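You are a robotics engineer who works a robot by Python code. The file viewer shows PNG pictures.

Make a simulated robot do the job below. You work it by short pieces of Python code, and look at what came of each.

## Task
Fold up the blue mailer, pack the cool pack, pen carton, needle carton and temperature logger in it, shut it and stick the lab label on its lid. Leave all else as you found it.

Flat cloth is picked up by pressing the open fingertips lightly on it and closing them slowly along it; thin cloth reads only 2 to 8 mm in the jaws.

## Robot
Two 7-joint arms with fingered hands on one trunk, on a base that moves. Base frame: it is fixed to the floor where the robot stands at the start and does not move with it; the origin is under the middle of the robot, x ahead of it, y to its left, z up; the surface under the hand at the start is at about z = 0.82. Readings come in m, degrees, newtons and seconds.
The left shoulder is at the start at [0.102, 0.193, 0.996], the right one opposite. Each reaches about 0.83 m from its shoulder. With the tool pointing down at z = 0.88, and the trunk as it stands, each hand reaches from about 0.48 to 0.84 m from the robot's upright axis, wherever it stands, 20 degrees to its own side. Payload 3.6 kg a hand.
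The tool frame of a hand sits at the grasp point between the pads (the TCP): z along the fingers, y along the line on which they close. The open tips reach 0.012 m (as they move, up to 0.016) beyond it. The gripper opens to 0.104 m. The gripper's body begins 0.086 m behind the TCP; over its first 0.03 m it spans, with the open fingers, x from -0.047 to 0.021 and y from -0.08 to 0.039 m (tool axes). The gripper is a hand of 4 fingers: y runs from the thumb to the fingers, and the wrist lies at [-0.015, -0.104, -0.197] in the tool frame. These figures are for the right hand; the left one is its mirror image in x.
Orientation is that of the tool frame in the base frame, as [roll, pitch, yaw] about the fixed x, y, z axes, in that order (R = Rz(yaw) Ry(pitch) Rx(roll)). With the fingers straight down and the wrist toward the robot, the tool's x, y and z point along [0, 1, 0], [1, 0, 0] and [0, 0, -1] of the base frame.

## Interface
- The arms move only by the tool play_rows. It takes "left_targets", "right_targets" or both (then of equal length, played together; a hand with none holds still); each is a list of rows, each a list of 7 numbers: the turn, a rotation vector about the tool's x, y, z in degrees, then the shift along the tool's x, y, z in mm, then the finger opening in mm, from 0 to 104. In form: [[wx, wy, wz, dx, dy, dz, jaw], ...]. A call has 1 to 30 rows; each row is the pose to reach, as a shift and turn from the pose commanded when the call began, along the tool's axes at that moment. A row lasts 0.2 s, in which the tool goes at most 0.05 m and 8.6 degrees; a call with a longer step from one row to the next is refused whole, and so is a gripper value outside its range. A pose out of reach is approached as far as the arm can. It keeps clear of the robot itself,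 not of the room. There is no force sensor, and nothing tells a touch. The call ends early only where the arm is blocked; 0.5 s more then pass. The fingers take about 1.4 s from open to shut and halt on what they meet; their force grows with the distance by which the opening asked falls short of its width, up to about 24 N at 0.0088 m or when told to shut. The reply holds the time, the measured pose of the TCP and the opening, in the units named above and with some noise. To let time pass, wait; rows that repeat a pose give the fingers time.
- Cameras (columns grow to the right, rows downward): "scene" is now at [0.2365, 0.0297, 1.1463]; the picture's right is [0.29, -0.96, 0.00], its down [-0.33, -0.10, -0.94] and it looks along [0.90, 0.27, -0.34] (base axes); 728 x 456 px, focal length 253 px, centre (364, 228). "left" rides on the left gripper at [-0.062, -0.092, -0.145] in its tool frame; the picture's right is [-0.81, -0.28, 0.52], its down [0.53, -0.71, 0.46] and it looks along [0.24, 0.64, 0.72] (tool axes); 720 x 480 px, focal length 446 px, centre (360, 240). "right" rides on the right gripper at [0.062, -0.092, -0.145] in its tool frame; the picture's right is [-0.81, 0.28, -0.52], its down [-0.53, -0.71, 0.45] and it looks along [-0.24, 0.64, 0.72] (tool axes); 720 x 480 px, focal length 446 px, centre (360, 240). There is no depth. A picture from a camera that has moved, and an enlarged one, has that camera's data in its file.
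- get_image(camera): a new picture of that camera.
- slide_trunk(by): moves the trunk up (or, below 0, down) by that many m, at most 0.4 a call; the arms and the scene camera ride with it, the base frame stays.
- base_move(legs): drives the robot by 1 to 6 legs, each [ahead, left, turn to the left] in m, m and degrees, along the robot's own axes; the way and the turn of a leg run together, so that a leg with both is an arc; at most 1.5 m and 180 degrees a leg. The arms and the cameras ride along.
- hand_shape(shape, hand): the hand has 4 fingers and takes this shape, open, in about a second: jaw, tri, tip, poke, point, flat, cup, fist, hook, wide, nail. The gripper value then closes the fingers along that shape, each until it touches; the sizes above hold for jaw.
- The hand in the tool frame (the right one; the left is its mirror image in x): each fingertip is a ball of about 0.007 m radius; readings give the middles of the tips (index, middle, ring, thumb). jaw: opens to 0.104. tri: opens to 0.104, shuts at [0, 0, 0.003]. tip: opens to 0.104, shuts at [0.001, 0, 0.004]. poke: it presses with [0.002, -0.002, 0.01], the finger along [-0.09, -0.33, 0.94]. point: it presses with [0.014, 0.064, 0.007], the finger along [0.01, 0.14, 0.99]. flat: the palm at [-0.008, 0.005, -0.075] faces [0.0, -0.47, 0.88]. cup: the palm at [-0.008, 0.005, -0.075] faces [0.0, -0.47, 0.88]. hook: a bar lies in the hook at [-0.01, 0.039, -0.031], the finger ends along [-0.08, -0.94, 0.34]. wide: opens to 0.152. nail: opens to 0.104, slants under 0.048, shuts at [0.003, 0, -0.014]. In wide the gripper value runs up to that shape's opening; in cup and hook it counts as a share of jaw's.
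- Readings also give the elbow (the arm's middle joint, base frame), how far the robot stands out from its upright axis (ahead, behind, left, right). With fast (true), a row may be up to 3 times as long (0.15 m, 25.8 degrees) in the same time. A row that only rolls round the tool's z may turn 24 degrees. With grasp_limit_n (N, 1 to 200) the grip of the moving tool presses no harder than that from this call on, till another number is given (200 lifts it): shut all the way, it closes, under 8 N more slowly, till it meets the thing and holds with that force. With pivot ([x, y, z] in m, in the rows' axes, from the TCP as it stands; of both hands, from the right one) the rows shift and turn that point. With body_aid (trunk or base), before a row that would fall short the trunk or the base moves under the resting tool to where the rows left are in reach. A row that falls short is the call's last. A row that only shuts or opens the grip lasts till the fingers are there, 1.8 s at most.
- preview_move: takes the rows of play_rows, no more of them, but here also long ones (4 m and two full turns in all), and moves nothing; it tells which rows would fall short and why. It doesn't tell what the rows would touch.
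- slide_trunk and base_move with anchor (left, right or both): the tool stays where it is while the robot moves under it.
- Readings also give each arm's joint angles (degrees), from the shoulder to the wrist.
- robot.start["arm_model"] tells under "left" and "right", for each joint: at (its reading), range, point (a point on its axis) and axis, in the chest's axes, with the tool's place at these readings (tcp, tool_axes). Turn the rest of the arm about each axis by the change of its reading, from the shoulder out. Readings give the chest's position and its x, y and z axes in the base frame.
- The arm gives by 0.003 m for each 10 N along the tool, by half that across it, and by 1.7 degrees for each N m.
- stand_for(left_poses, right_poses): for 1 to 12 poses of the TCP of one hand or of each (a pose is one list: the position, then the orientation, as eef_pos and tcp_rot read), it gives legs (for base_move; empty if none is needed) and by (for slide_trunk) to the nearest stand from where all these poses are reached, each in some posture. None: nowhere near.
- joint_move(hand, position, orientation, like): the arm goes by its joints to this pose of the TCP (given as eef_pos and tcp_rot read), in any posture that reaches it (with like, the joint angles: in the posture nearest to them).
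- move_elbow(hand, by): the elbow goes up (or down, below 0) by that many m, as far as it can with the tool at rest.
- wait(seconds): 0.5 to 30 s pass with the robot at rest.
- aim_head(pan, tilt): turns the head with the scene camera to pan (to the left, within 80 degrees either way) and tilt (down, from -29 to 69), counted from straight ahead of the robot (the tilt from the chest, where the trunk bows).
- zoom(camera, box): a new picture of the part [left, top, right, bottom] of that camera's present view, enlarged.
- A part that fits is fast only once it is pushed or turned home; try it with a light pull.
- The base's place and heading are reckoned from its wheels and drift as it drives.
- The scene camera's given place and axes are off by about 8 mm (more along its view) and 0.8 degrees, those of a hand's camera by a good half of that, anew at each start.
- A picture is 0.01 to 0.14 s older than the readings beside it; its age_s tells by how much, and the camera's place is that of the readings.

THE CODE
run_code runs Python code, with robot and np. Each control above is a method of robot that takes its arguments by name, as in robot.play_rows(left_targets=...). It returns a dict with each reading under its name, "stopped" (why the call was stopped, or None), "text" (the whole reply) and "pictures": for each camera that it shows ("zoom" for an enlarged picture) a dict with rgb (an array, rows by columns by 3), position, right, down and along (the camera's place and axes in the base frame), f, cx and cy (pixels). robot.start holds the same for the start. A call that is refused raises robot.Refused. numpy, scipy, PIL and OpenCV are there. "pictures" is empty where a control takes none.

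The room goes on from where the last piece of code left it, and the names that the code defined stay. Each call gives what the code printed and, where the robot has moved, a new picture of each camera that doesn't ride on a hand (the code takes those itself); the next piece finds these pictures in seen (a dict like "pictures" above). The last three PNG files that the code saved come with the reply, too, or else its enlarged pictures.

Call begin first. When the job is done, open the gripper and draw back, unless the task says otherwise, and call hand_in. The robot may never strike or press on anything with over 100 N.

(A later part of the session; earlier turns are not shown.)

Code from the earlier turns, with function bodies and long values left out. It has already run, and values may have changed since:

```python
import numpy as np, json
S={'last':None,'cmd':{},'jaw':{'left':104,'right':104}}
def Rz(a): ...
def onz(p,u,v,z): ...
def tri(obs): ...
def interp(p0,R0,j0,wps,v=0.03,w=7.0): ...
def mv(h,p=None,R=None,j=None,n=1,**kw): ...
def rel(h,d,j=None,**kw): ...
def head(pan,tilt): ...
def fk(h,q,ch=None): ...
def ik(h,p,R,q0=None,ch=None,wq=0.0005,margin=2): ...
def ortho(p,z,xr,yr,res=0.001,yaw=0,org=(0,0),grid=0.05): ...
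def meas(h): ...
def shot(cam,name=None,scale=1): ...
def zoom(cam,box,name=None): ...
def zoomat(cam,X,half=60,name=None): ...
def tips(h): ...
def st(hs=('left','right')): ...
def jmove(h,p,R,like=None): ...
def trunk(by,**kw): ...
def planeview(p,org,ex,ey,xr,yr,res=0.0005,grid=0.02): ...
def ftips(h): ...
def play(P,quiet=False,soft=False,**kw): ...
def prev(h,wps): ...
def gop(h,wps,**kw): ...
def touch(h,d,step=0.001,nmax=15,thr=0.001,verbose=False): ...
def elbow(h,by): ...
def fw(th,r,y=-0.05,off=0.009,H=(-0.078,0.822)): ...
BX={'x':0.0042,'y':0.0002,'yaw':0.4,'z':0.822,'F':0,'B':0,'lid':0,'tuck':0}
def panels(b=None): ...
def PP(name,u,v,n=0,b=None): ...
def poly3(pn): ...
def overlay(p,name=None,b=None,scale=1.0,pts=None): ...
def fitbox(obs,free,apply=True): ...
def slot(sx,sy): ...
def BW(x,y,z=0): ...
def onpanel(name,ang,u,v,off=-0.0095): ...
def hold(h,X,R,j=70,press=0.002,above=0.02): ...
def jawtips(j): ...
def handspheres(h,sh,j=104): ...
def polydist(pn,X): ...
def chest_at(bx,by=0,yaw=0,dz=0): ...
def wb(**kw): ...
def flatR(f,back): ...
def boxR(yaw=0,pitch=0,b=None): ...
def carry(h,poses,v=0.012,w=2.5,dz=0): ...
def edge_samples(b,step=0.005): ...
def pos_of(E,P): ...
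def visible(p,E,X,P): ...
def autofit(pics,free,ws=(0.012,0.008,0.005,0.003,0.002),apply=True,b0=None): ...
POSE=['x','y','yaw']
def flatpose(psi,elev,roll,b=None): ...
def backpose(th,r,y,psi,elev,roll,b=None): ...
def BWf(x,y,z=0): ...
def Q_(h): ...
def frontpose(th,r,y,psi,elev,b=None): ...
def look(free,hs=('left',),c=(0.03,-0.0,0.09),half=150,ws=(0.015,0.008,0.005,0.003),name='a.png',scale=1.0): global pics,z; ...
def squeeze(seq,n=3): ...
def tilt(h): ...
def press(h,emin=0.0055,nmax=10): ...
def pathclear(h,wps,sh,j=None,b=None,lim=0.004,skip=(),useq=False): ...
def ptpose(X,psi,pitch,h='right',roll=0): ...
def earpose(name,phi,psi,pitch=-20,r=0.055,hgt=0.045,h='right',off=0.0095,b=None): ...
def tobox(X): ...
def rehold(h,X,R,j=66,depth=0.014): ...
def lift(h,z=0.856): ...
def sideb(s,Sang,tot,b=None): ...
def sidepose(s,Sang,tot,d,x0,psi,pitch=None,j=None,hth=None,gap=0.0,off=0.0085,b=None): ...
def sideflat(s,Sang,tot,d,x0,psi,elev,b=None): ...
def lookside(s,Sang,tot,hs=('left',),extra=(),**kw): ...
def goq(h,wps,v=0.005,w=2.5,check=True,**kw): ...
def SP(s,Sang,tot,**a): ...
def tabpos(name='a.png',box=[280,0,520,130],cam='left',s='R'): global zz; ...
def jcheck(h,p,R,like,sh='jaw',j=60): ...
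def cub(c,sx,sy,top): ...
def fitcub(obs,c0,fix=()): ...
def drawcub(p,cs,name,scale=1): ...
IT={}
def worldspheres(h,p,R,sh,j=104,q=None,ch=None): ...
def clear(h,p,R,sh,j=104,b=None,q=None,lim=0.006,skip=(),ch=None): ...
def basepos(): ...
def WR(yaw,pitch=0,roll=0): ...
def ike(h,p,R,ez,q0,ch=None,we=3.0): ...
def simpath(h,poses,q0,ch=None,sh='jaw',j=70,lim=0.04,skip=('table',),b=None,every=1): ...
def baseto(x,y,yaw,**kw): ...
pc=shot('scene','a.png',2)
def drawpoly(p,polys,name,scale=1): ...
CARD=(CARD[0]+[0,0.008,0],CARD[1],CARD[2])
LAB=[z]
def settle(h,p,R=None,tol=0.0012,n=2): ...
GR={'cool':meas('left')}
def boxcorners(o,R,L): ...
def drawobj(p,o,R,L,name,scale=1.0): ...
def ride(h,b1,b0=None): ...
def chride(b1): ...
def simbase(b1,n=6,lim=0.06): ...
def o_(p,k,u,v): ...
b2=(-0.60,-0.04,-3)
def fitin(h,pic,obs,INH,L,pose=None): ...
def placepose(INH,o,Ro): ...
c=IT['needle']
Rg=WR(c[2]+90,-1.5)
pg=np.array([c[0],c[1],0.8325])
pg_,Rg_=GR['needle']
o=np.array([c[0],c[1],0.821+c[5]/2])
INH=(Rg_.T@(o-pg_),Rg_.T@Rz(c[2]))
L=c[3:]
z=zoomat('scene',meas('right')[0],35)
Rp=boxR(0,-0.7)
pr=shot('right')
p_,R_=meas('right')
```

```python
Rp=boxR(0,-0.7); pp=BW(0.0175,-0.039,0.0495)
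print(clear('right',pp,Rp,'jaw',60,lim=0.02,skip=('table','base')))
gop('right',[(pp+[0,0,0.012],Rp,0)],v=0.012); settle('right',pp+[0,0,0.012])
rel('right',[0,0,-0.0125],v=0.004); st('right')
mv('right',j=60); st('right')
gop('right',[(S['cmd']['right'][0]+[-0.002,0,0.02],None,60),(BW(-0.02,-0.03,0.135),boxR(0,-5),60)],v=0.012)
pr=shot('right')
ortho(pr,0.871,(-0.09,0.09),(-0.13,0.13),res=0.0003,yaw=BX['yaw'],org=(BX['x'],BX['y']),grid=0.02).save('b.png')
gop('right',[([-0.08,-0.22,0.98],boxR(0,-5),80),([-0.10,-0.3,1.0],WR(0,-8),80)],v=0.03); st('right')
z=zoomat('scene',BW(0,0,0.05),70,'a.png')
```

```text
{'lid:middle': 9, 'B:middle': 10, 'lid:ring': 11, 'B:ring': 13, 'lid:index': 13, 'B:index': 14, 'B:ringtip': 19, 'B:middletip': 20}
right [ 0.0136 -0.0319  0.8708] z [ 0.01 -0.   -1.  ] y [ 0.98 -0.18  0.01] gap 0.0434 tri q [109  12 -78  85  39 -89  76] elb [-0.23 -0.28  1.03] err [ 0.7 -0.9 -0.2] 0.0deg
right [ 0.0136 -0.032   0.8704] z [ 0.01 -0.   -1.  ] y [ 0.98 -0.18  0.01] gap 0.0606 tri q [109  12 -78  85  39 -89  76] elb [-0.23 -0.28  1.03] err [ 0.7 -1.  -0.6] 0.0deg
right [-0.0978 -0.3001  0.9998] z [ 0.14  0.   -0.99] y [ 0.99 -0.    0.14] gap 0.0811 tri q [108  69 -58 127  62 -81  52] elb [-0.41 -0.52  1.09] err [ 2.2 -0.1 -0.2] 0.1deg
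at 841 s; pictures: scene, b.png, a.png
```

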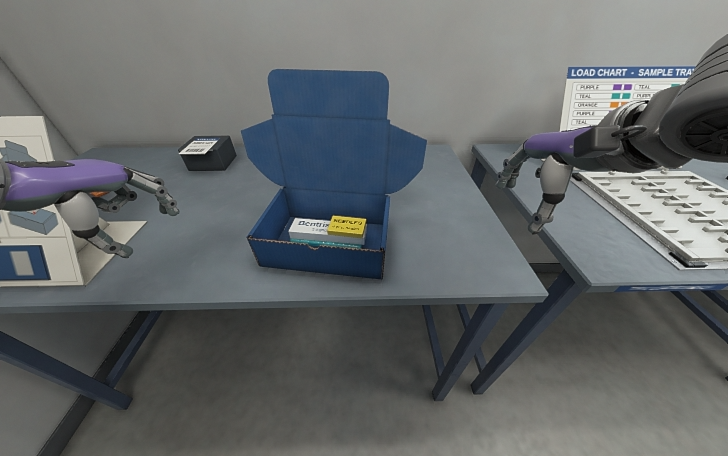

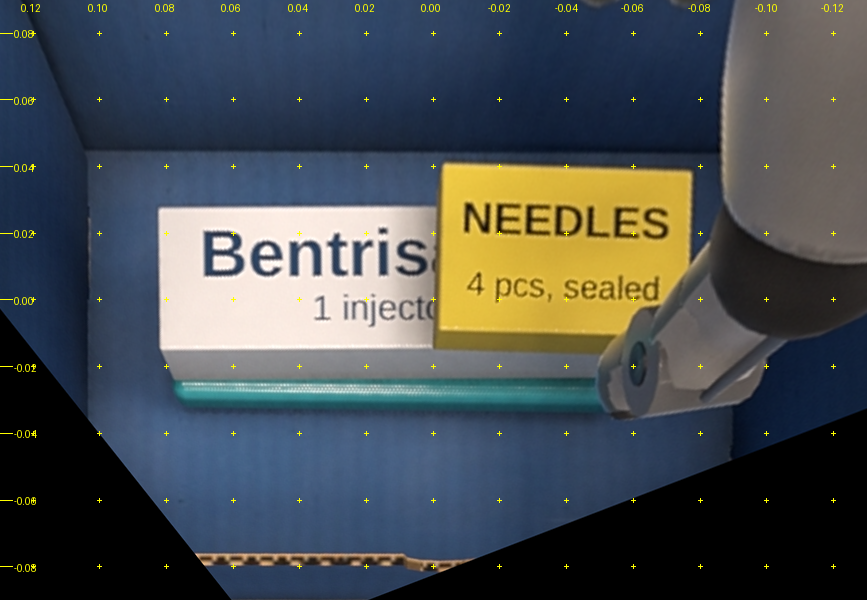

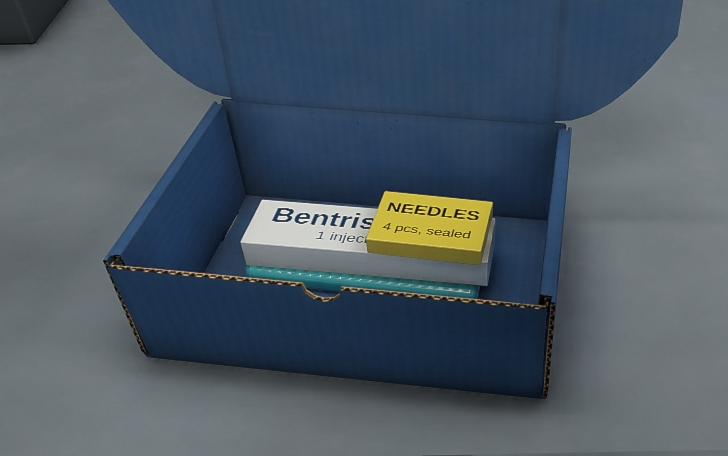

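```python
trunk(0.17); st()
head(40,40); pA=shot('scene','a.png',2); zA=zoomat('scene',[0.23,0.70,0.83],30,'b.png')
head(80,45); pB=shot('scene','c.png',1.5); head(40,40)
```

```text
trunk [-0.505, 0.031] [-0.5898 -0.039   1.2876] 
left [-0.1093  0.2534  1.1488] z [ 0.19 -0.08 -0.98] y [ 0.91 -0.37  0.21] gap 0.0643 tri q [ 42  71  -9 116  74 -66  11] elb [-0.47  0.44  1.2 ] err [0. 0. 0.] 0.0deg
right [-0.0988 -0.3001  1.1687] z [ 0.14  0.   -0.99] y [ 0.99 -0.    0.14] gap 0.0811 tri q [ 76  56 -40 116  54 -87  42] elb [-0.42 -0.49  1.21] err [0. 0. 0.] 0.0deg
head [40.0, 40.0] 
head [80.0, 45.1] 
head [40.0, 40.1]
at 848 s; pictures: scene, a.png, b.png, c.png
```

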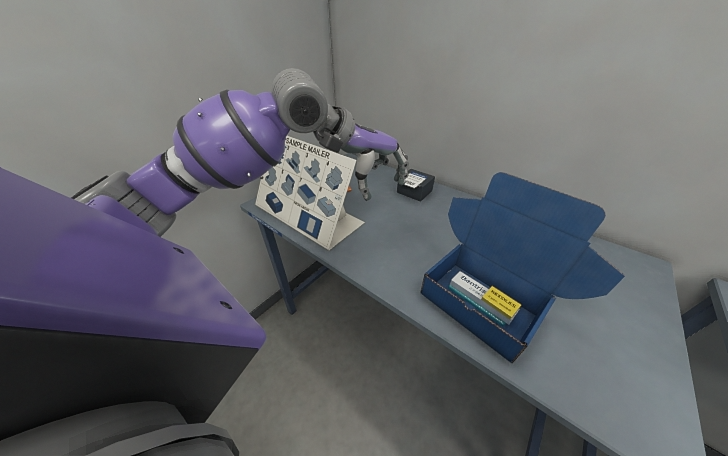

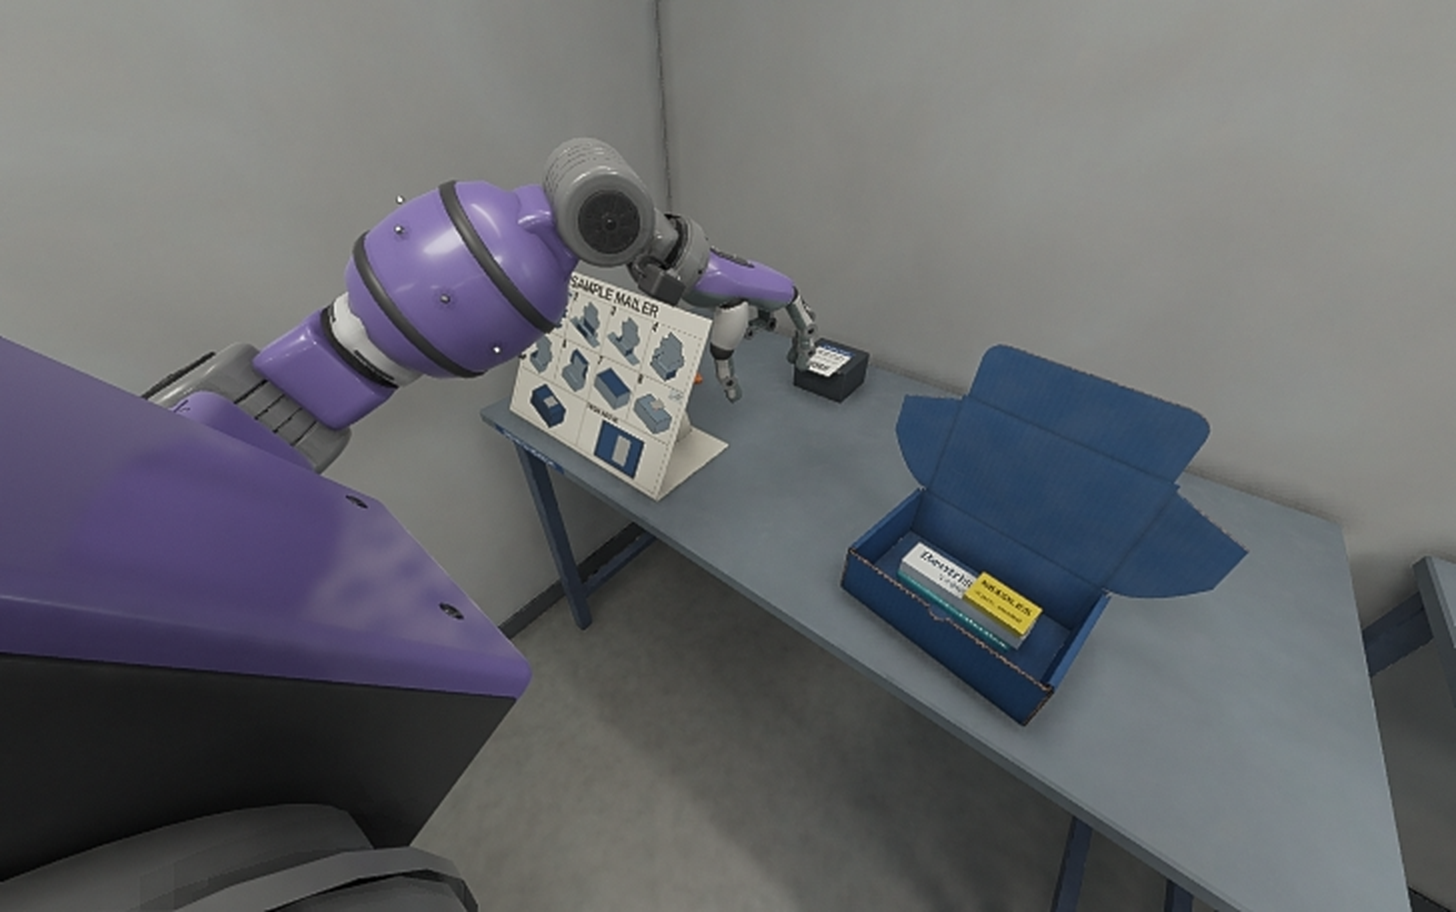

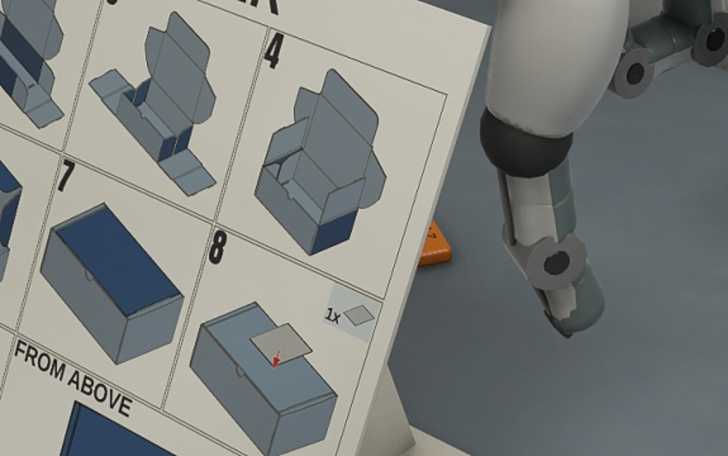

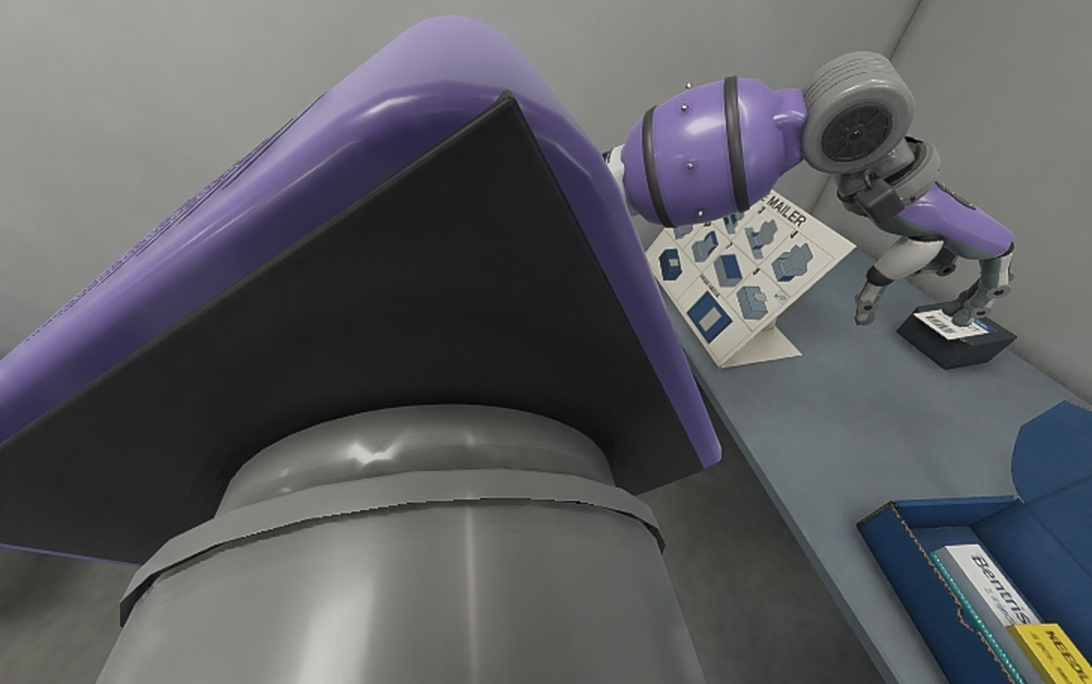

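```python
print('wall base',onz(pA,255,320,0),onz(pA,318,272,0))
print('card br',onz(pA,328.5,249.5,0.821),'bl',onz(pA,255.5,204.5,0.821),'rear',onz(pA,364,222.5,0.821),'table corner',onz(pA,241,206,0.821))
print('top right',tri([(pA,356,157.5),(pc,150,144),(pB,571,163)]))
gop('left',[([0.02,0.36,1.21],WR(15,-5),104)],v=0.03,w=5); st('left')
pl=shot('left','a.png',1.3)
```

```text
wall base [-0.2312  1.0449 -0.    ] [ 0.2703  1.0137 -0.    ]
card br [-0.0822  0.4737  0.821 ] bl [-0.0728  0.8963  0.821 ] rear [0.1045 0.4683 0.821 ] table corner [-0.1154  0.9338  0.821 ]
top right (array([0.0513, 0.459 , 1.0938]), [np.float64(5.7), np.float64(4.9), np.float64(0.9)])
left [0.0207 0.3597 1.2123] z [ 0.09  0.02 -1.  ] y [0.96 0.25 0.09] gap 0.1026 tri q [ 85  49 -30  75  43 -89  21] elb [-0.34  0.37  1.24] err [ 0.7 -0.3  2.3] 0.2deg
at 850 s; pictures: scene, a.png
```

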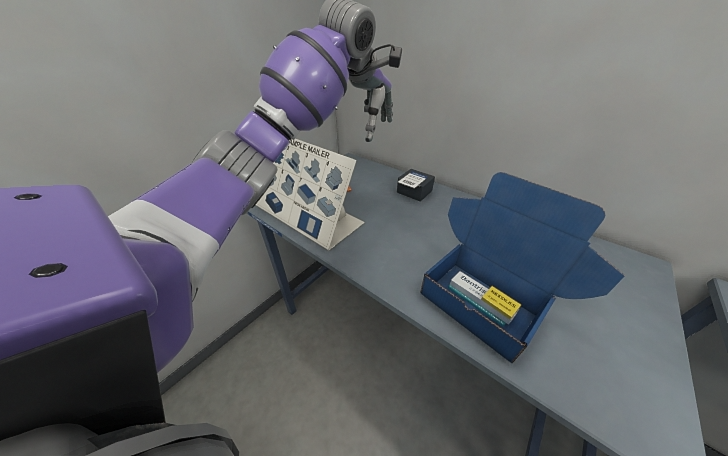

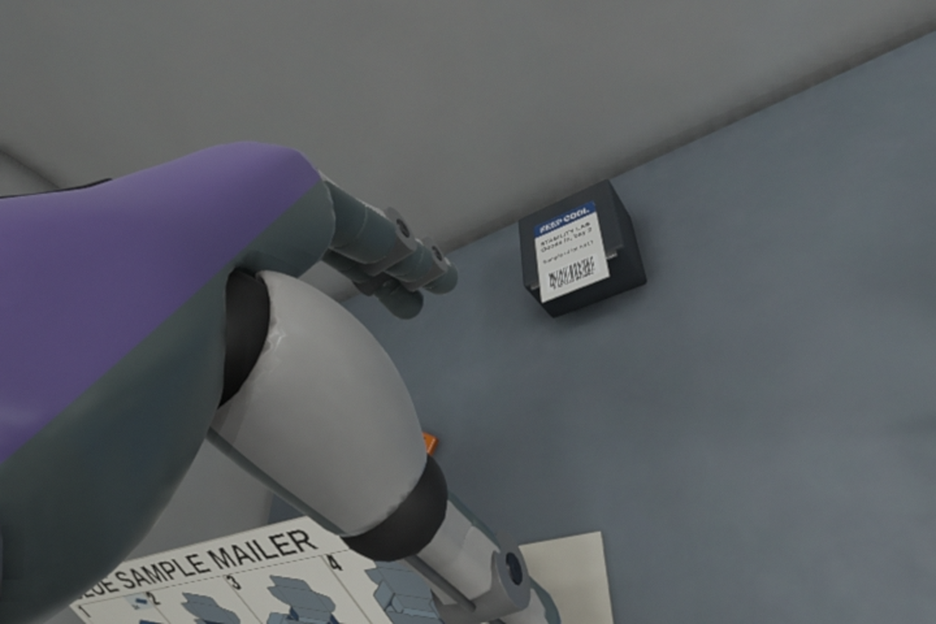

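```python
LAB.append(pl)
gop('left',[([0.03,0.38,1.21],WR(50,-3),104)],v=0.03,w=5); st('left')
pl=shot('left','a.png',1.3); zl1=zoomat('left',[0.23,0.70,0.83],45,'b.png')
zd=zoomat('left',[0.38,0.43,0.89],70); LAB.append(zd)
baseto(-0.46,0.06,0) if False else None
```

```text
left [0.03   0.3802 1.21  ] z [ 0.04  0.05 -1.  ] y [0.64 0.77 0.06] gap 0.1026 tri q [  92   40  -36   64   21 -100   48] elb [-0.3   0.33  1.25] err [-0.   0.2  0. ] 0.4deg
at 852 s; pictures: scene, a.png, b.png
```

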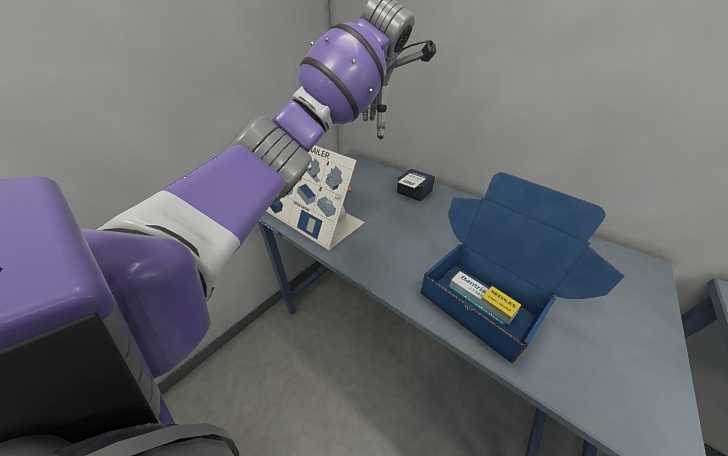

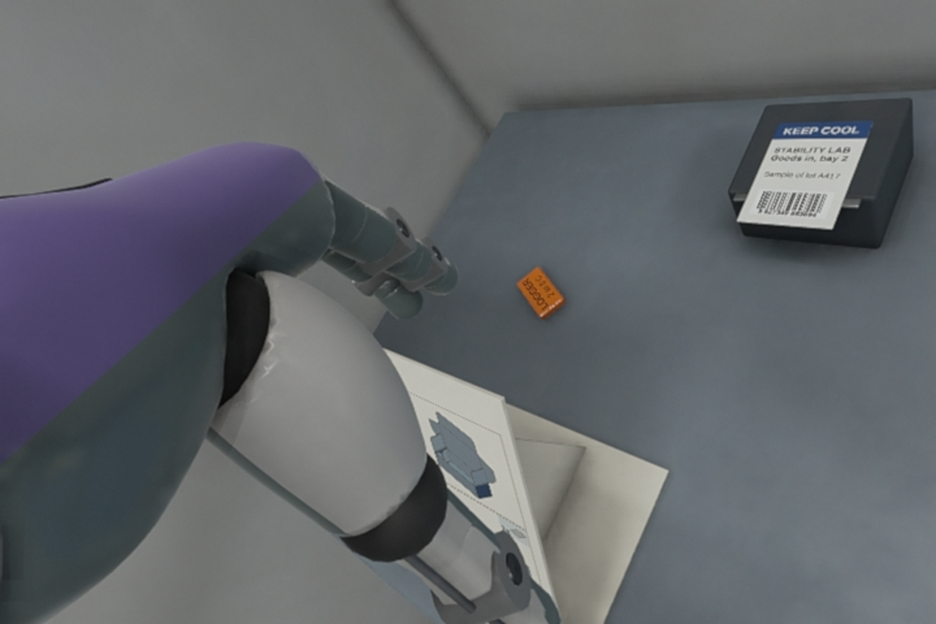

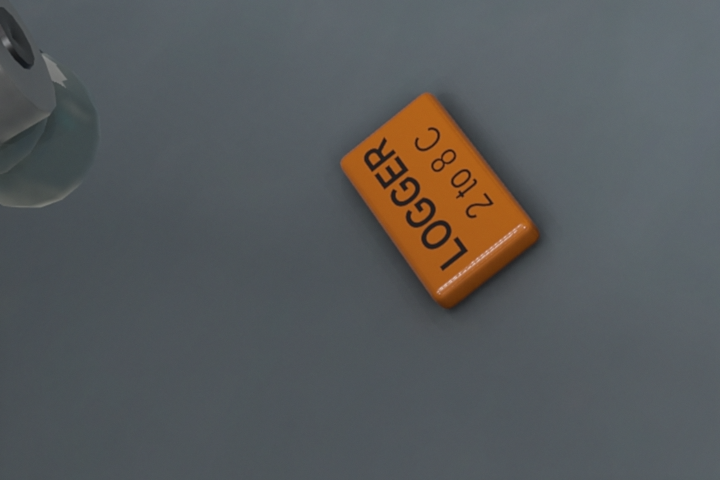

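```python
LAB.append(pl)
IT['log']=fitcub([(zl1,(1,1,1),(338,160)),(zl1,(1,-1,1),(428,89)),(zl1,(-1,1,0),(448,311)),(zl1,(-1,-1,0),(543,240)),(zl1,(-1,1,1),(438,297)),(zl1,(-1,-1,1),(533,221))],np.array([0.23,0.7,75,0.055,0.035,0.012]))
print('card top right',tri([(pA,356,157.5),(pB,571,163),(pl,505/1.3,397/1.3)]),'rear',onz(pl,669/1.3,469/1.3,0.823),'strut',onz(pl,585/1.3,447/1.3,0.823))
drawcub(zl1,[IT['log']],'a.png')
c=IT['log']
for h,yaws,bs in (('right',(c[2],c[2]+90,c[2]-90),[(-0.30,0.45,20,-0.028),(-0.30,0.52,10,-0.028),(-0.28,0.55,0,-0.028),(-0.32,0.45,35,-0.028),(-0.28,0.55,10,0.14)]),('left',(c[2],c[2]-90,c[2]-180),[(-0.28,0.45,0,0.15),(-0.28,0.4,-15,0.15),(-0.26,0.35,0,0.15)])):
  for yw in yaws:
    for b in bs:
        ch=chest_at(*b[:3],dz=b[3]); R=WR(yw); p=np.array([c[0],c[1],0.833])
        for ez in ((1.05,) if h=='right' and b[3]<0 else (1.25,)):
            q,ep,er=ike(h,p,R,ez,[85,45,-50,80,80,-75,0],ch,we=1.0); pts=fk(h,q,ch)[2]
            if ep<3: print(h,round(yw),b,q.round().astype(int),'el',pts[3].round(2),'d %.2f'%np.linalg.norm(pts[5]-pts[1]),dict(list(clear(h,p,R,'jaw',60,q=q,ch=ch,lim=0.08,skip=('table',)).items())[:3]))
```

```text
[ 0.2509  0.6864 57.1175  0.0683  0.0344  0.0083] res 2.6
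card top right (array([0.0623, 0.4653, 1.0899]), [np.float64(4.1), np.float64(2.7), np.float64(3.3)]) rear [0.1053 0.4656 0.823 ] strut [0.0958 0.55   0.823 ]
right 57 (-0.3, 0.45, 20, -0.028) [111  23 -88  87  60 -55  34] el [0.15 0.31 1.05] d 0.48 {'DL:upper': 73, 'DL:forearm': 75, 'card:forearm': 75}
right 57 (-0.3, 0.52, 10, -0.028) [111  20 -89  88  64 -53  27] el [0.12 0.32 1.05] d 0.47 {'card:forearm': 63}
right 57 (-0.28, 0.55, 0, -0.028) [112  12 -90  87  66 -52  23] el [0.11 0.32 1.05] d 0.47 {'card:forearm': 58}
right 57 (-0.32, 0.45, 35, -0.028) [108  46 -84  98  58 -56  37] el [0.16 0.31 1.05] d 0.44 {'DL:forearm': 75, 'DL:upper': 75}
right 57 (-0.28, 0.55, 10, 0.14) [  99    9 -123   62   81  -17   21] el [0.08 0.39 1.2 ] d 0.54 {'card:forearm': 39}
right 147 (-0.32, 0.45, 35, -0.028) [110  22 -76  41 112 -91 -95] el [0.15 0.43 1.05] d 0.58 {'card:upper': 15, 'card:forearm': 54}
right -33 (-0.3, 0.45, 20, -0.028) [ 112   -3  -89   63   47 -105  116] el [0.11 0.45 1.05] d 0.54 {'card:upper': -1, 'card:forearm': 16, 'card:wrist': 70}
right -33 (-0.3, 0.52, 10, -0.028) [ 112   -4  -90   71   47 -104  115] el [0.1  0.45 1.05] d 0.52 {'card:upper': -13, 'card:forearm': 9, 'card:wrist': 70}
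right -33 (-0.28, 0.55, 0, -0.028) [ 111  -11  -92   72   46 -103  113] el [0.09 0.45 1.05] d 0.52 {'card:upper': -18, 'card:forearm': 1, 'card:wrist': 70}
right -33 (-0.32, 0.45, 35, -0.028) [ 111   20  -87   79   49 -109  123] el [0.15 0.44 1.05] d 0.50 {'card:upper': 7, 'card:forearm': 46, 'card:wrist': 70}
right -33 (-0.28, 0.55, 10, 0.14) [  89  -11 -110   43   49  -76  115] el [0.03 0.5  1.16] d 0.58 {'card:forearm': -12, 'card:upper': 49, 'card:wrist': 70}
left 57 (-0.28, 0.45, 0, 0.15) [  99   27 -125   76   52  -68  129] el [0.02 0.76 1.22] d 0.51 {'card:forearm': 4}
left 57 (-0.28, 0.4, -15, 0.15) [ 80  58 -96  89  36 -75 124] el [0.01 0.78 1.19] d 0.47 {'card:forearm': -5}
left 57 (-0.26, 0.35, 0, 0.15) [  87   45 -104   80   38  -69  116] el [-0.02  0.74  1.19] d 0.50 {'card:forearm': -17}
left -33 (-0.28, 0.45, 0, 0.15) [ 79  48 -91  75  80 -25  -6] el [-0.06  0.86  1.17] d 0.51 {'card:forearm': -43}
left -33 (-0.28, 0.4, -15, 0.15) [  91   71 -117   82  109   -8  -23] el [-0.02  0.83  1.23] d 0.49 {'card:forearm': -12}
left -33 (-0.26, 0.35, 0, 0.15) [ 67  56 -72  69  98 -31 -36] el [-0.09  0.79  1.16] d 0.53 {'card:forearm': -54}
at 852 s; pictures: a.png
```

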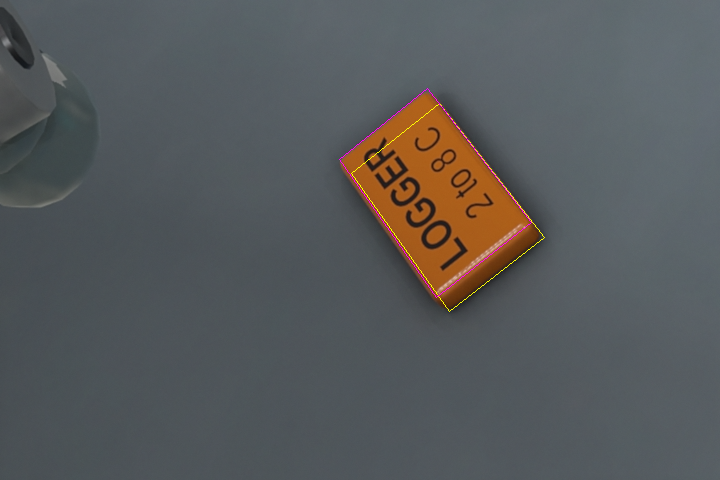

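```python
CARD=(np.array([-0.083,0.465,0.82]),CARD[1],[(0,0),(0.309,0),(0.309,0.43),(0,0.43)])
IT['log']=np.array([0.251,0.686,57.1,0.066,0.034,0.012])
W_=[([-0.15,0.33,1.15],WR(0,-5),60),([-0.28,0.33,0.98],WR(-10,0),40),([-0.38,0.31,0.78],WR(-10,8),30),([-0.46,0.29,0.60],WR(-10,18),30)]
print(prev('left',W_))
simpath('left',[x[:2] for x in interp(*S['cmd']['left'],0,W_,0.06,12)],Q_('left'),lim=0.06,skip=(),every=2);
```

```text
[20 rows] every row is in reach
[-0.01  0.37  1.2 ] [  83   48  -32   81   30 -101   45] e0/0 el [-0.34  0.36  1.23] d0.49 {}
[-0.08  0.35  1.17] [ 63  64 -21 105  49 -94  40] e0/0 el [-0.42  0.42  1.21] d0.41 {}
[-0.15  0.33  1.15] [ 48  96 -27 120  75 -58  36] e0/0 el [-0.53  0.46  1.31] d0.35 {}
[-0.22  0.33  1.06] [ 48 110 -50 129  67 -34  41] e0/0 el [-0.58  0.46  1.36] d0.31 {}
[-0.28  0.33  0.98] [ 52 111 -74 132  43 -22  50] e0/0 el [-0.59  0.46  1.35] d0.30 {}
[-0.33  0.32  0.88] [  60  101 -100  128    8  -24   75] e0/0 el [-0.57  0.47  1.3 ] d0.32 {}
[-0.38  0.31  0.78] [  53   87 -111  117  -23  -29  105] e0/0 el [-0.53  0.46  1.24] d0.36 {}
[-0.42  0.3   0.69] [  43   72 -111  102  -31  -31  116] e0/0 el [-0.5   0.44  1.17] d0.42 {}
[-0.46  0.29  0.6 ] [  34   57 -110   81  -35  -28  125] e0/0 el [-0.49  0.4   1.1 ] d0.49 {}
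at 852 s; pictures: scene
```

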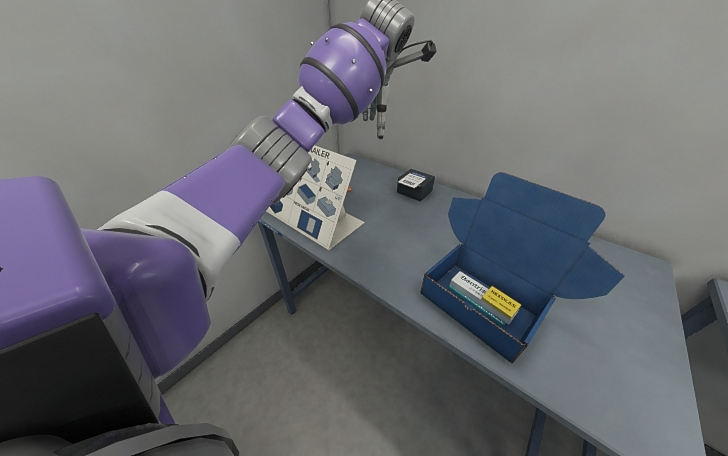

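```python
gop('left',W_[:1]+[([-0.26,0.33,1.0],WR(-20,0),40)],v=0.04,w=7); st('left')
pf=np.array([-0.47,0.27,0.56]); 
for Rf in (WR(-10,18),WR(-60,15),WR(-90,15)):
    q,ep,er=ik('left',pf,Rf,[0,10,0,50,90,0,0]); pts=fk('left',q)[2]; print(q.round(),round(ep,1),pts[3].round(2),pts[5].round(2))
q=jcheck('left',pf,WR(-60,15),[0,10,0,50,90,0,0],j=40)
```

```text
left [-0.2616  0.3315  1.0016] z [ 0.01  0.01 -1.  ] y [ 0.94 -0.34  0.  ] gap 0.0396 tri q [ 35 114 -57 128  72 -14  20] elb [-0.57  0.45  1.38] err [-1.6  1.5  1.6] 0.5deg
[-15.  23.  -6.  70.  36. -22. -19.] 0.0 [-0.67  0.28  1.02] [-0.51  0.29  0.78]
[ -5.  38. -32.  65.  83. -22. -86.] 0.0 [-0.61  0.34  1.04] [-0.48  0.32  0.78]
[   6.   44.  -51.   63.   91.  -27. -108.] 0.0 [-0.57  0.35  1.04] [-0.45  0.32  0.78]
goal [ -5.  38. -32.  65.  83. -22. -86.] 0.0
    [-0.26  0.33  1.  ] [-0.57  0.45  1.38] {}
    [-0.24  0.34  0.94] [-0.54  0.46  1.32] {}
    [-0.23  0.34  0.87] [-0.52  0.46  1.26] {}
    [-0.24  0.34  0.79] [-0.52  0.45  1.19] {}
    [-0.29  0.33  0.71] [-0.54  0.42  1.13] {}
    [-0.36  0.31  0.63] [-0.57  0.38  1.07] {}
    [-0.47  0.27  0.56] [-0.61  0.34  1.04] {}
at 856 s; pictures: scene
```

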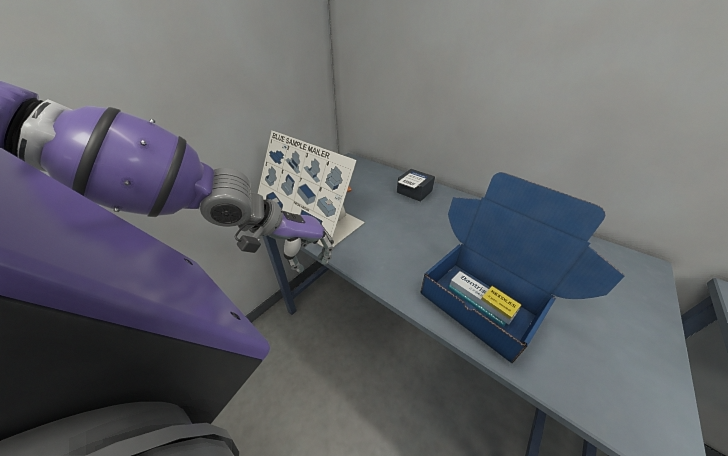

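```python
gop('left',[([-0.33,0.31,0.9],WR(-15,5),30)],v=0.04,w=7)
jmove('left',pf,WR(-10,18),[-15,23,-6,70,36,-22,-19]); st('left')
b3=(-0.30,0.45,20); b0=basepos()
def relto(p,R,bfrom,bto):
    Q=Rz(bto[2]-bfrom[2]); return np.array([bto[0],bto[1],0])+Q@(np.array(p)-[bfrom[0],bfrom[1],0]),Q@R
pt,Rt=relto([0.245,0.675,1.22],WR(57,-14),b3,b0); print(pt)
W_=[([-0.08,-0.2,1.22],WR(15,-12),80),(pt,Rt,90)]
print(prev('right',W_)); simpath('right',[x[:2] for x in interp(*S['cmd']['right'],0,W_,0.06,12)],Q_('right'),lim=0.08,skip=(),every=2);
```

```text
jmove  None
left [-0.47    0.2702  0.5604] z [-0.3   0.05 -0.95] y [ 0.94 -0.16 -0.31] gap 0.0312 tri q [-15  23  -6  70  37 -22 -20] elb [-0.67  0.28  1.02] err [0. 0. 0.] 0.0deg
[-0.008  -0.0413  1.22  ]
[10 rows] every row is in reach
[-0.09 -0.25  1.19] [ 80  49 -41 115  55 -88  39] e0/0 el [-0.38 -0.47  1.21] d0.37 {}
[-0.06 -0.15  1.22] [ 87  34 -46 106  55 -85  31] e0/0 el [-0.33 -0.4   1.22] d0.41 {}
[-0.01 -0.04  1.22] [ 92  18 -51  86  56 -75  18] e0/0 el [-0.28 -0.32  1.24] d0.48 {}
at 860 s; pictures: scene
```

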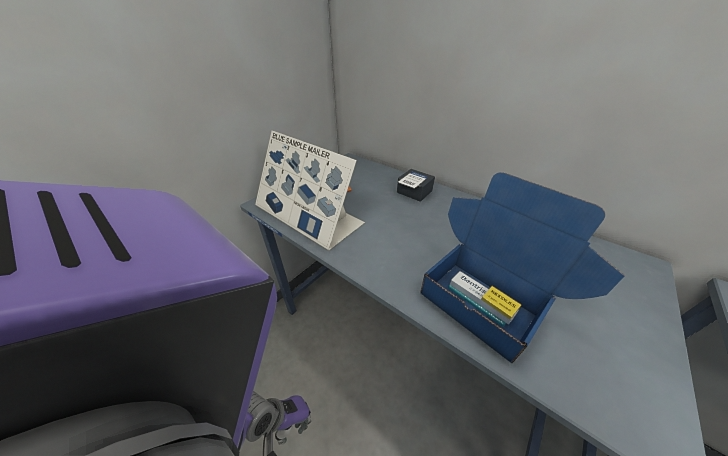

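```python
gop('right',W_,v=0.04,w=7); st('right')
baseto(-0.62,0.40,-2.8); baseto(-0.60,0.44,20); st()
head(0,50); p=shot('scene','a.png',1.5); head(70,60); shot('scene','b.png'); head(0,50)
```

```text
right [-0.0086 -0.0404  1.2189] z [ 0.2   0.14 -0.97] y [0.8  0.55 0.24] gap 0.0911 tri q [ 91  18 -49  86  55 -76  18] elb [-0.28 -0.32  1.23] err [-0.6  0.9 -1.1] 0.0deg
base at [-0.6196  0.4032] -3.0  None
base at [-0.6033  0.4372] 19.800000000000004  None
left [-0.6028  0.773   0.5605] z [-0.3  -0.07 -0.95] y [ 0.93  0.21 -0.31] gap 0.0312 tri q [-15  23  -6  70  36 -22 -20] elb [-0.79  0.7   1.02] err [0. 0. 0.] 0.0deg
right [-0.0565  0.6682  1.2192] z [ 0.13  0.2  -0.97] y [0.53 0.81 0.24] gap 0.0911 tri q [ 90  18 -49  87  54 -76  18] elb [-0.2   0.3   1.23] err [0. 0. 0.] 0.0deg
head [0.1, 50.0] 
head [69.9, 60.1] 
head [0.0, 50.0]
at 874 s; pictures: scene, a.png, b.png
```

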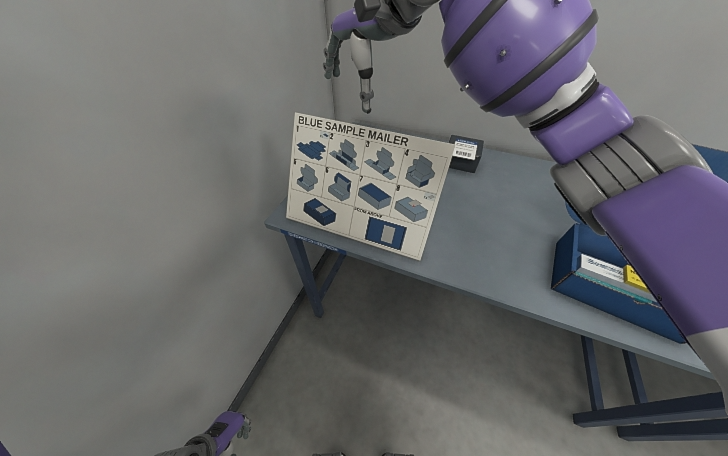

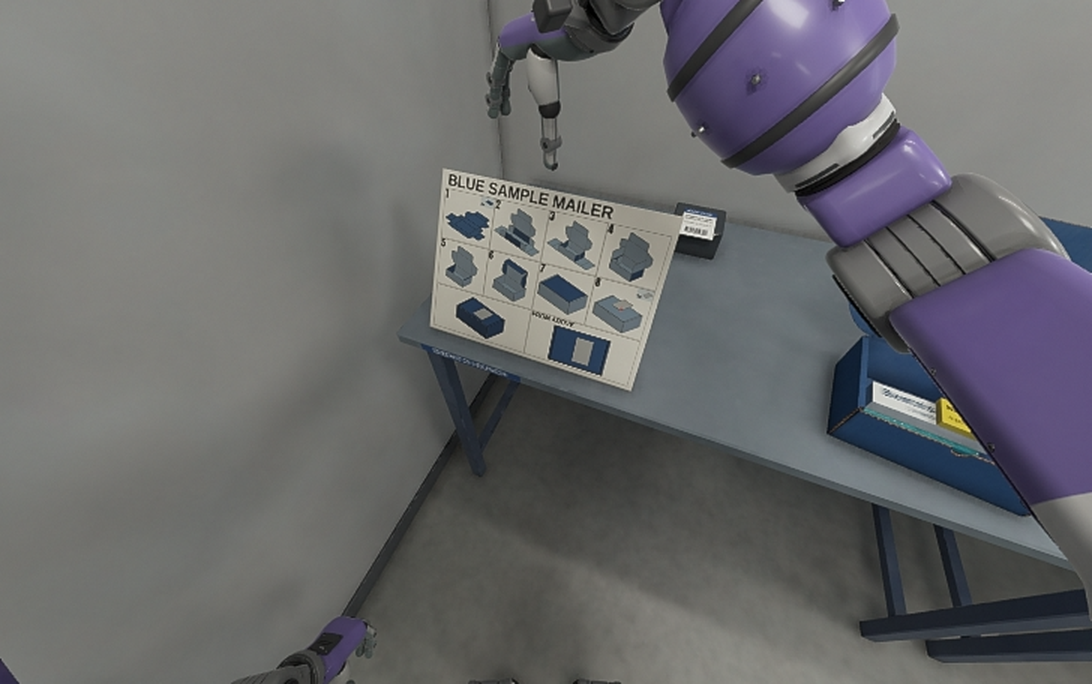

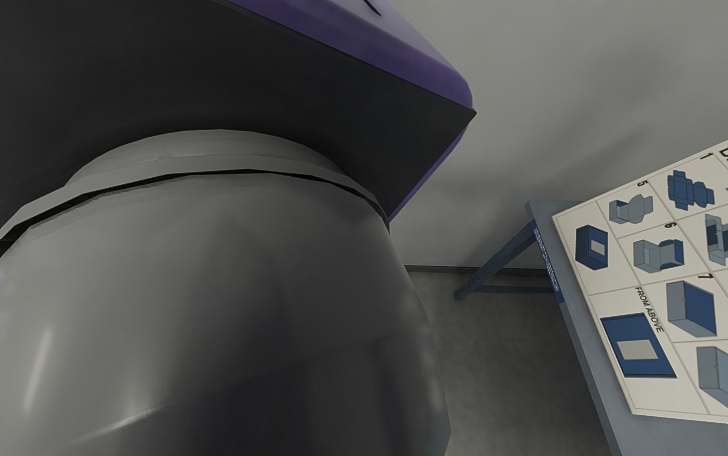

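```python
zc=zoom('scene',[270,105,470,270]); 
im=planeview(zc,CARD[0]+[0,0.43,0]+CARD[1][:,0]*0.309,[0,-1,0],-CARD[1][:,0],(-0.02,0.45),(-0.02,0.33),res=0.00035,grid=0.1); im.save('a.png')
z2=zoom('scene',[352,205,432,260],'b.png'); z3=zoom('scene',[285,160,365,240],'c.png')
print(onz(p,633/1.5,391/1.5,0.821),onz(p,431/1.5,327/1.5,0.821))
```

```text
[-0.0831  0.4644  0.821 ] [-0.0746  0.8878  0.821 ]
at 874 s; pictures: a.png, b.png, c.png
```

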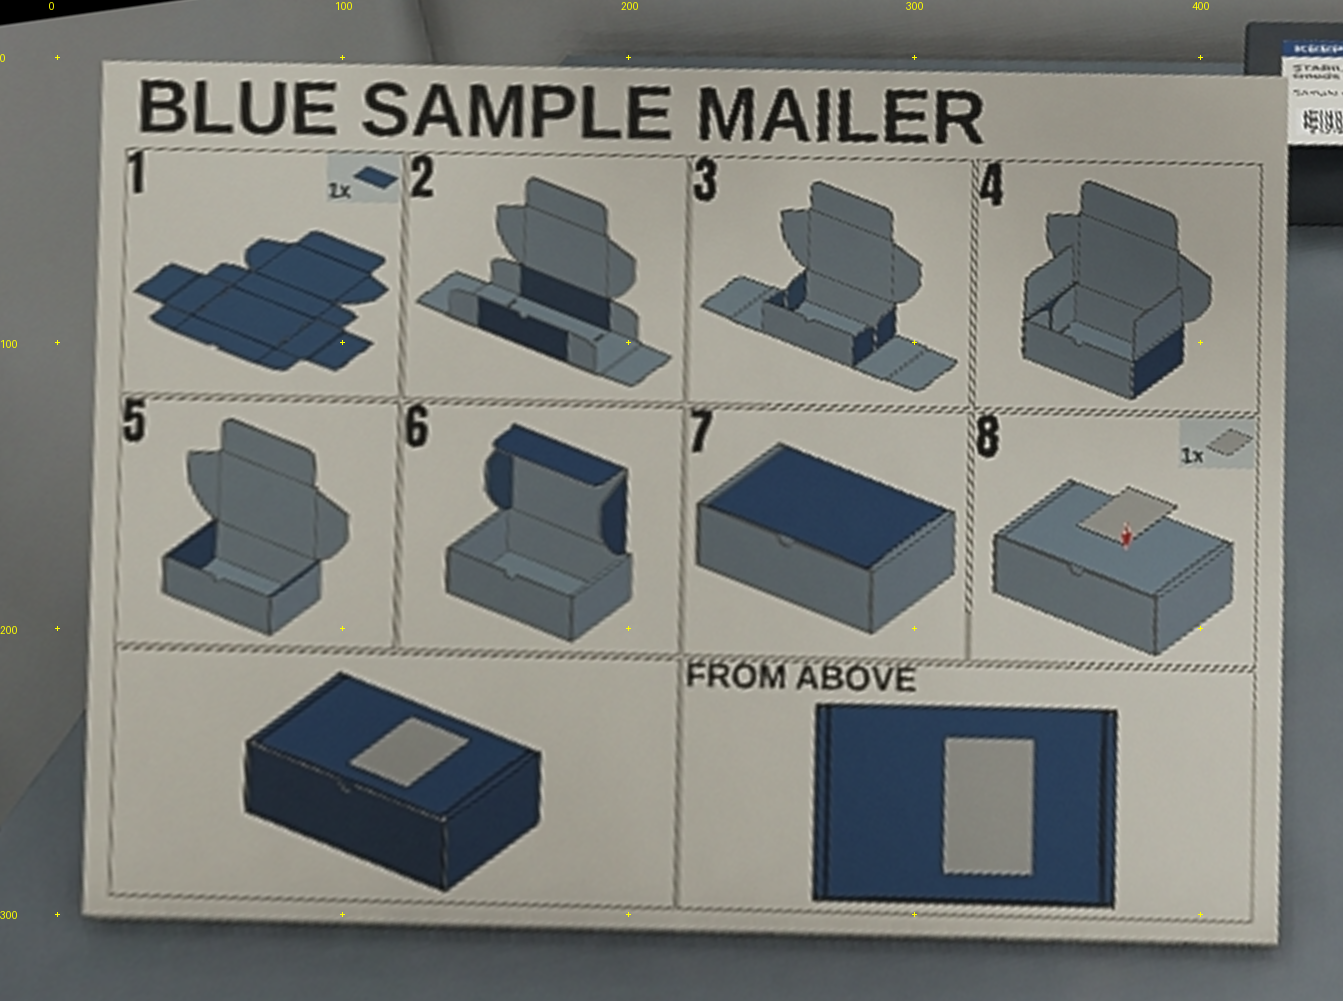

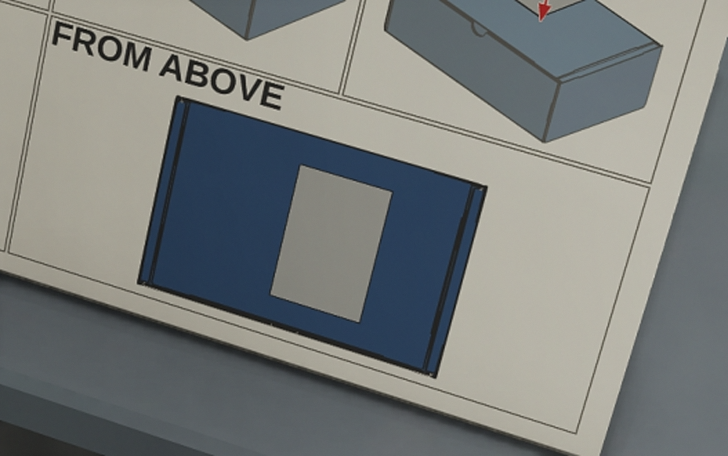

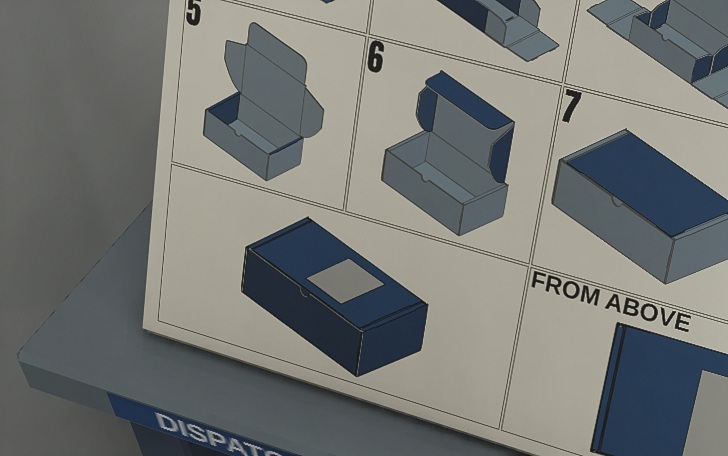

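```python
simbase(b3,n=3,lim=0.1)
baseto(*b3); st()
gop('right',[([0.24,0.66,1.17],WR(57,-3),100)],v=0.02,w=5); st('right')
pr=shot('right'); drawcub(pr,[IT['log']],'a.png',1.3); head(-10,45)
```

```text
[-0.6   0.44 19.8 ] [([-0.6, 0.77, 0.56], {}), ([-0.06, 0.67, 1.22], {})]
[-0.45  0.44 19.9 ] [([-0.45, 0.78, 0.56], {}), ([0.09, 0.67, 1.22], {})]
[-0.3   0.45 20.  ] [([-0.3, 0.79, 0.56], {'table:middle': 17, 'table:index': 17}), ([0.25, 0.68, 1.22], {})]
base at [-0.2937  0.4564] 20.700000000000003  None
left [-0.2978  0.7895  0.5593] z [-0.3  -0.08 -0.95] y [ 0.93  0.22 -0.31] gap 0.0312 tri q [-15  23  -6  70  36 -22 -20] elb [-0.49  0.72  1.02] err [0. 0. 0.] 0.0deg
right [0.2465 0.6894 1.2199] z [ 0.13  0.21 -0.97] y [0.52 0.82 0.24] gap 0.0911 tri q [ 90  18 -49  87  54 -76  18] elb [0.11 0.32 1.23] err [0. 0. 0.] 0.0deg
right [0.2404 0.6579 1.1677] z [ 0.03  0.04 -1.  ] y [0.54 0.84 0.05] gap 0.099 tri q [ 89  19 -51  85  58 -83  16] elb [0.11 0.32 1.22] err [ 0.4 -2.1 -2.3] 0.5deg
head [-10.0, 44.9]
at 878 s; pictures: scene, a.png
```

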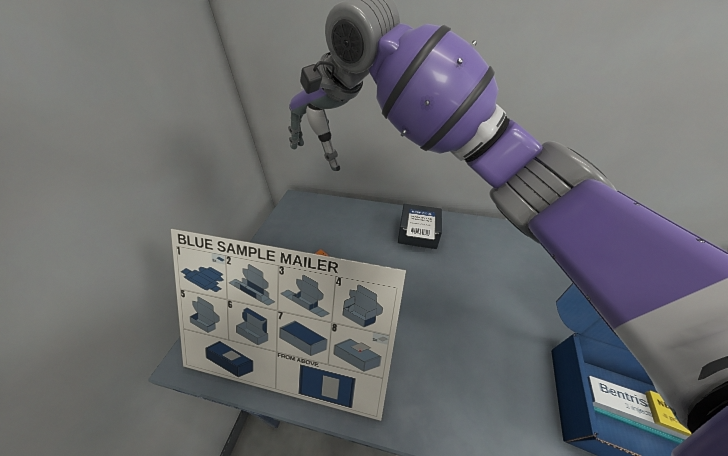

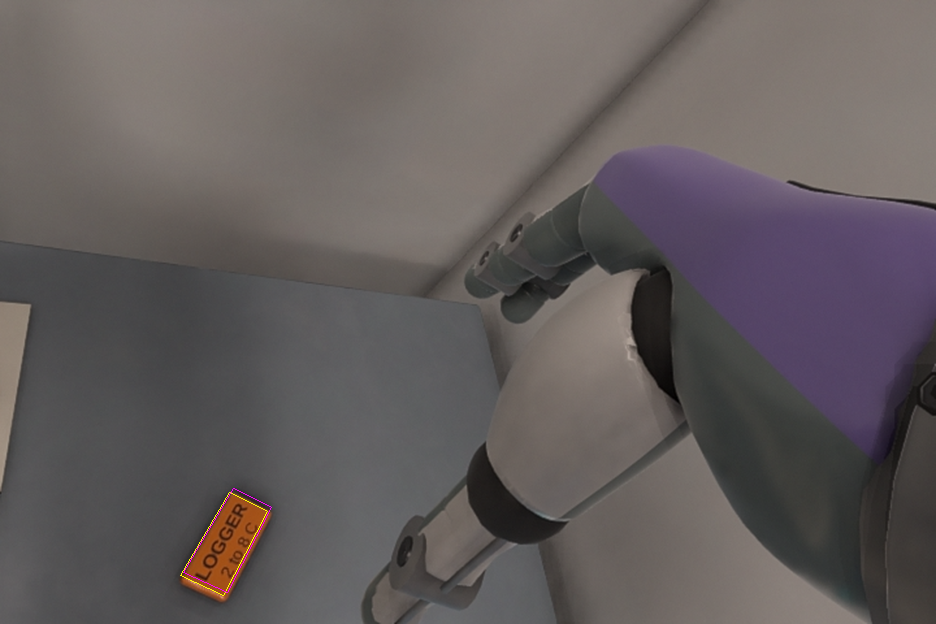

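```python
def now(h,sh='jaw',lim=0.08,skip=('table',)):
    p_,R_=meas(h); d=clear(h,p_,R_,sh,S['jaw'][h],q=Q_(h),lim=lim,skip=skip); print(h,'clear',dict(list(d.items())[:4])); return min(list(d.values())+[999])
for k in range(2):
    trunk(-0.075); st(); 
    if now('right')<40: break
pr=shot('right'); drawcub(pr,[IT['log']],'a.png',1.3)
c=IT['log']; Rg=WR(c[2],-0.7)
simpath('right',[x[:2] for x in interp(*S['cmd']['right'],0,[([c[0],c[1],0.90],Rg),([c[0],c[1],0.833],Rg)],0.04,12)],Q_('right'),lim=0.09);
```

```text
trunk [-0.43, 0.106] [-0.2529  0.472   1.21  ] 
left [-0.297   0.7908  0.4855] z [-0.3  -0.08 -0.95] y [ 0.93  0.22 -0.31] gap 0.0312 tri q [ -9  28 -13  74  30 -17  -5] elb [-0.48  0.75  0.95] err [0. 0. 0.] 0.0deg
right [0.2405 0.6589 1.0956] z [ 0.03  0.04 -1.  ] y [0.54 0.84 0.05] gap 0.0986 tri q [ 92  15 -39  94  49 -95  16] elb [0.13 0.34 1.1 ] err [0. 0. 0.] 0.0deg
right clear {'card:forearm': 69, 'card:upper': 73}
trunk [-0.355, 0.181] [-0.2385  0.4774  1.1318] 
left [-0.2987  0.7895  0.4099] z [-0.3  -0.07 -0.95] y [ 0.93  0.22 -0.31] gap 0.0312 tri q [ -5  30 -15  75  23 -14   4] elb [-0.47  0.76  0.88] err [0. 0. 0.] 0.0deg
right [0.2393 0.6595 1.0204] z [ 0.03  0.04 -1.  ] y [0.54 0.84 0.05] gap 0.0986 tri q [  95   12  -34   98   45 -100   15] elb [0.13 0.36 1.  ] err [0. 0. 0.] 0.0deg
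right clear {'card:forearm': 43, 'card:upper': 63, 'card:cam': 73}
[0.24 0.67 0.99] [ 92  11 -36  98  43 -97  14] e0/0 el [0.12 0.36 0.99] d0.44 {'card:forearm': 37, 'card:cam': 56, 'card:upper': 64}
[0.25 0.67 0.96] [ 89  11 -37  96  41 -94  14] e0/0 el [0.12 0.36 0.98] d0.44 {'card:forearm': 37, 'card:cam': 48, 'card:upper': 65}
[0.25 0.68 0.93] [ 87  11 -39  94  40 -91  13] e0/0 el [0.11 0.36 0.96] d0.45 {'card:forearm': 42, 'card:cam': 50, 'card:upper': 65}
[0.25 0.69 0.9 ] [ 84  11 -40  92  38 -87  11] e0/0 el [0.1  0.36 0.95] d0.46 {'card:forearm': 50, 'card:cam': 63, 'card:upper': 65}
[0.25 0.69 0.87] [ 81  11 -41  91  36 -83  11] e0/0 el [0.09 0.35 0.94] d0.46 {'card:forearm': 59, 'card:upper': 69, 'card:cam': 79}
[0.25 0.69 0.83] [ 78  12 -43  89  35 -78  10] e0/0 el [0.09 0.35 0.92] d0.47 {'card:forearm': 67, 'card:upper': 73}
at 881 s; pictures: scene, a.png
```

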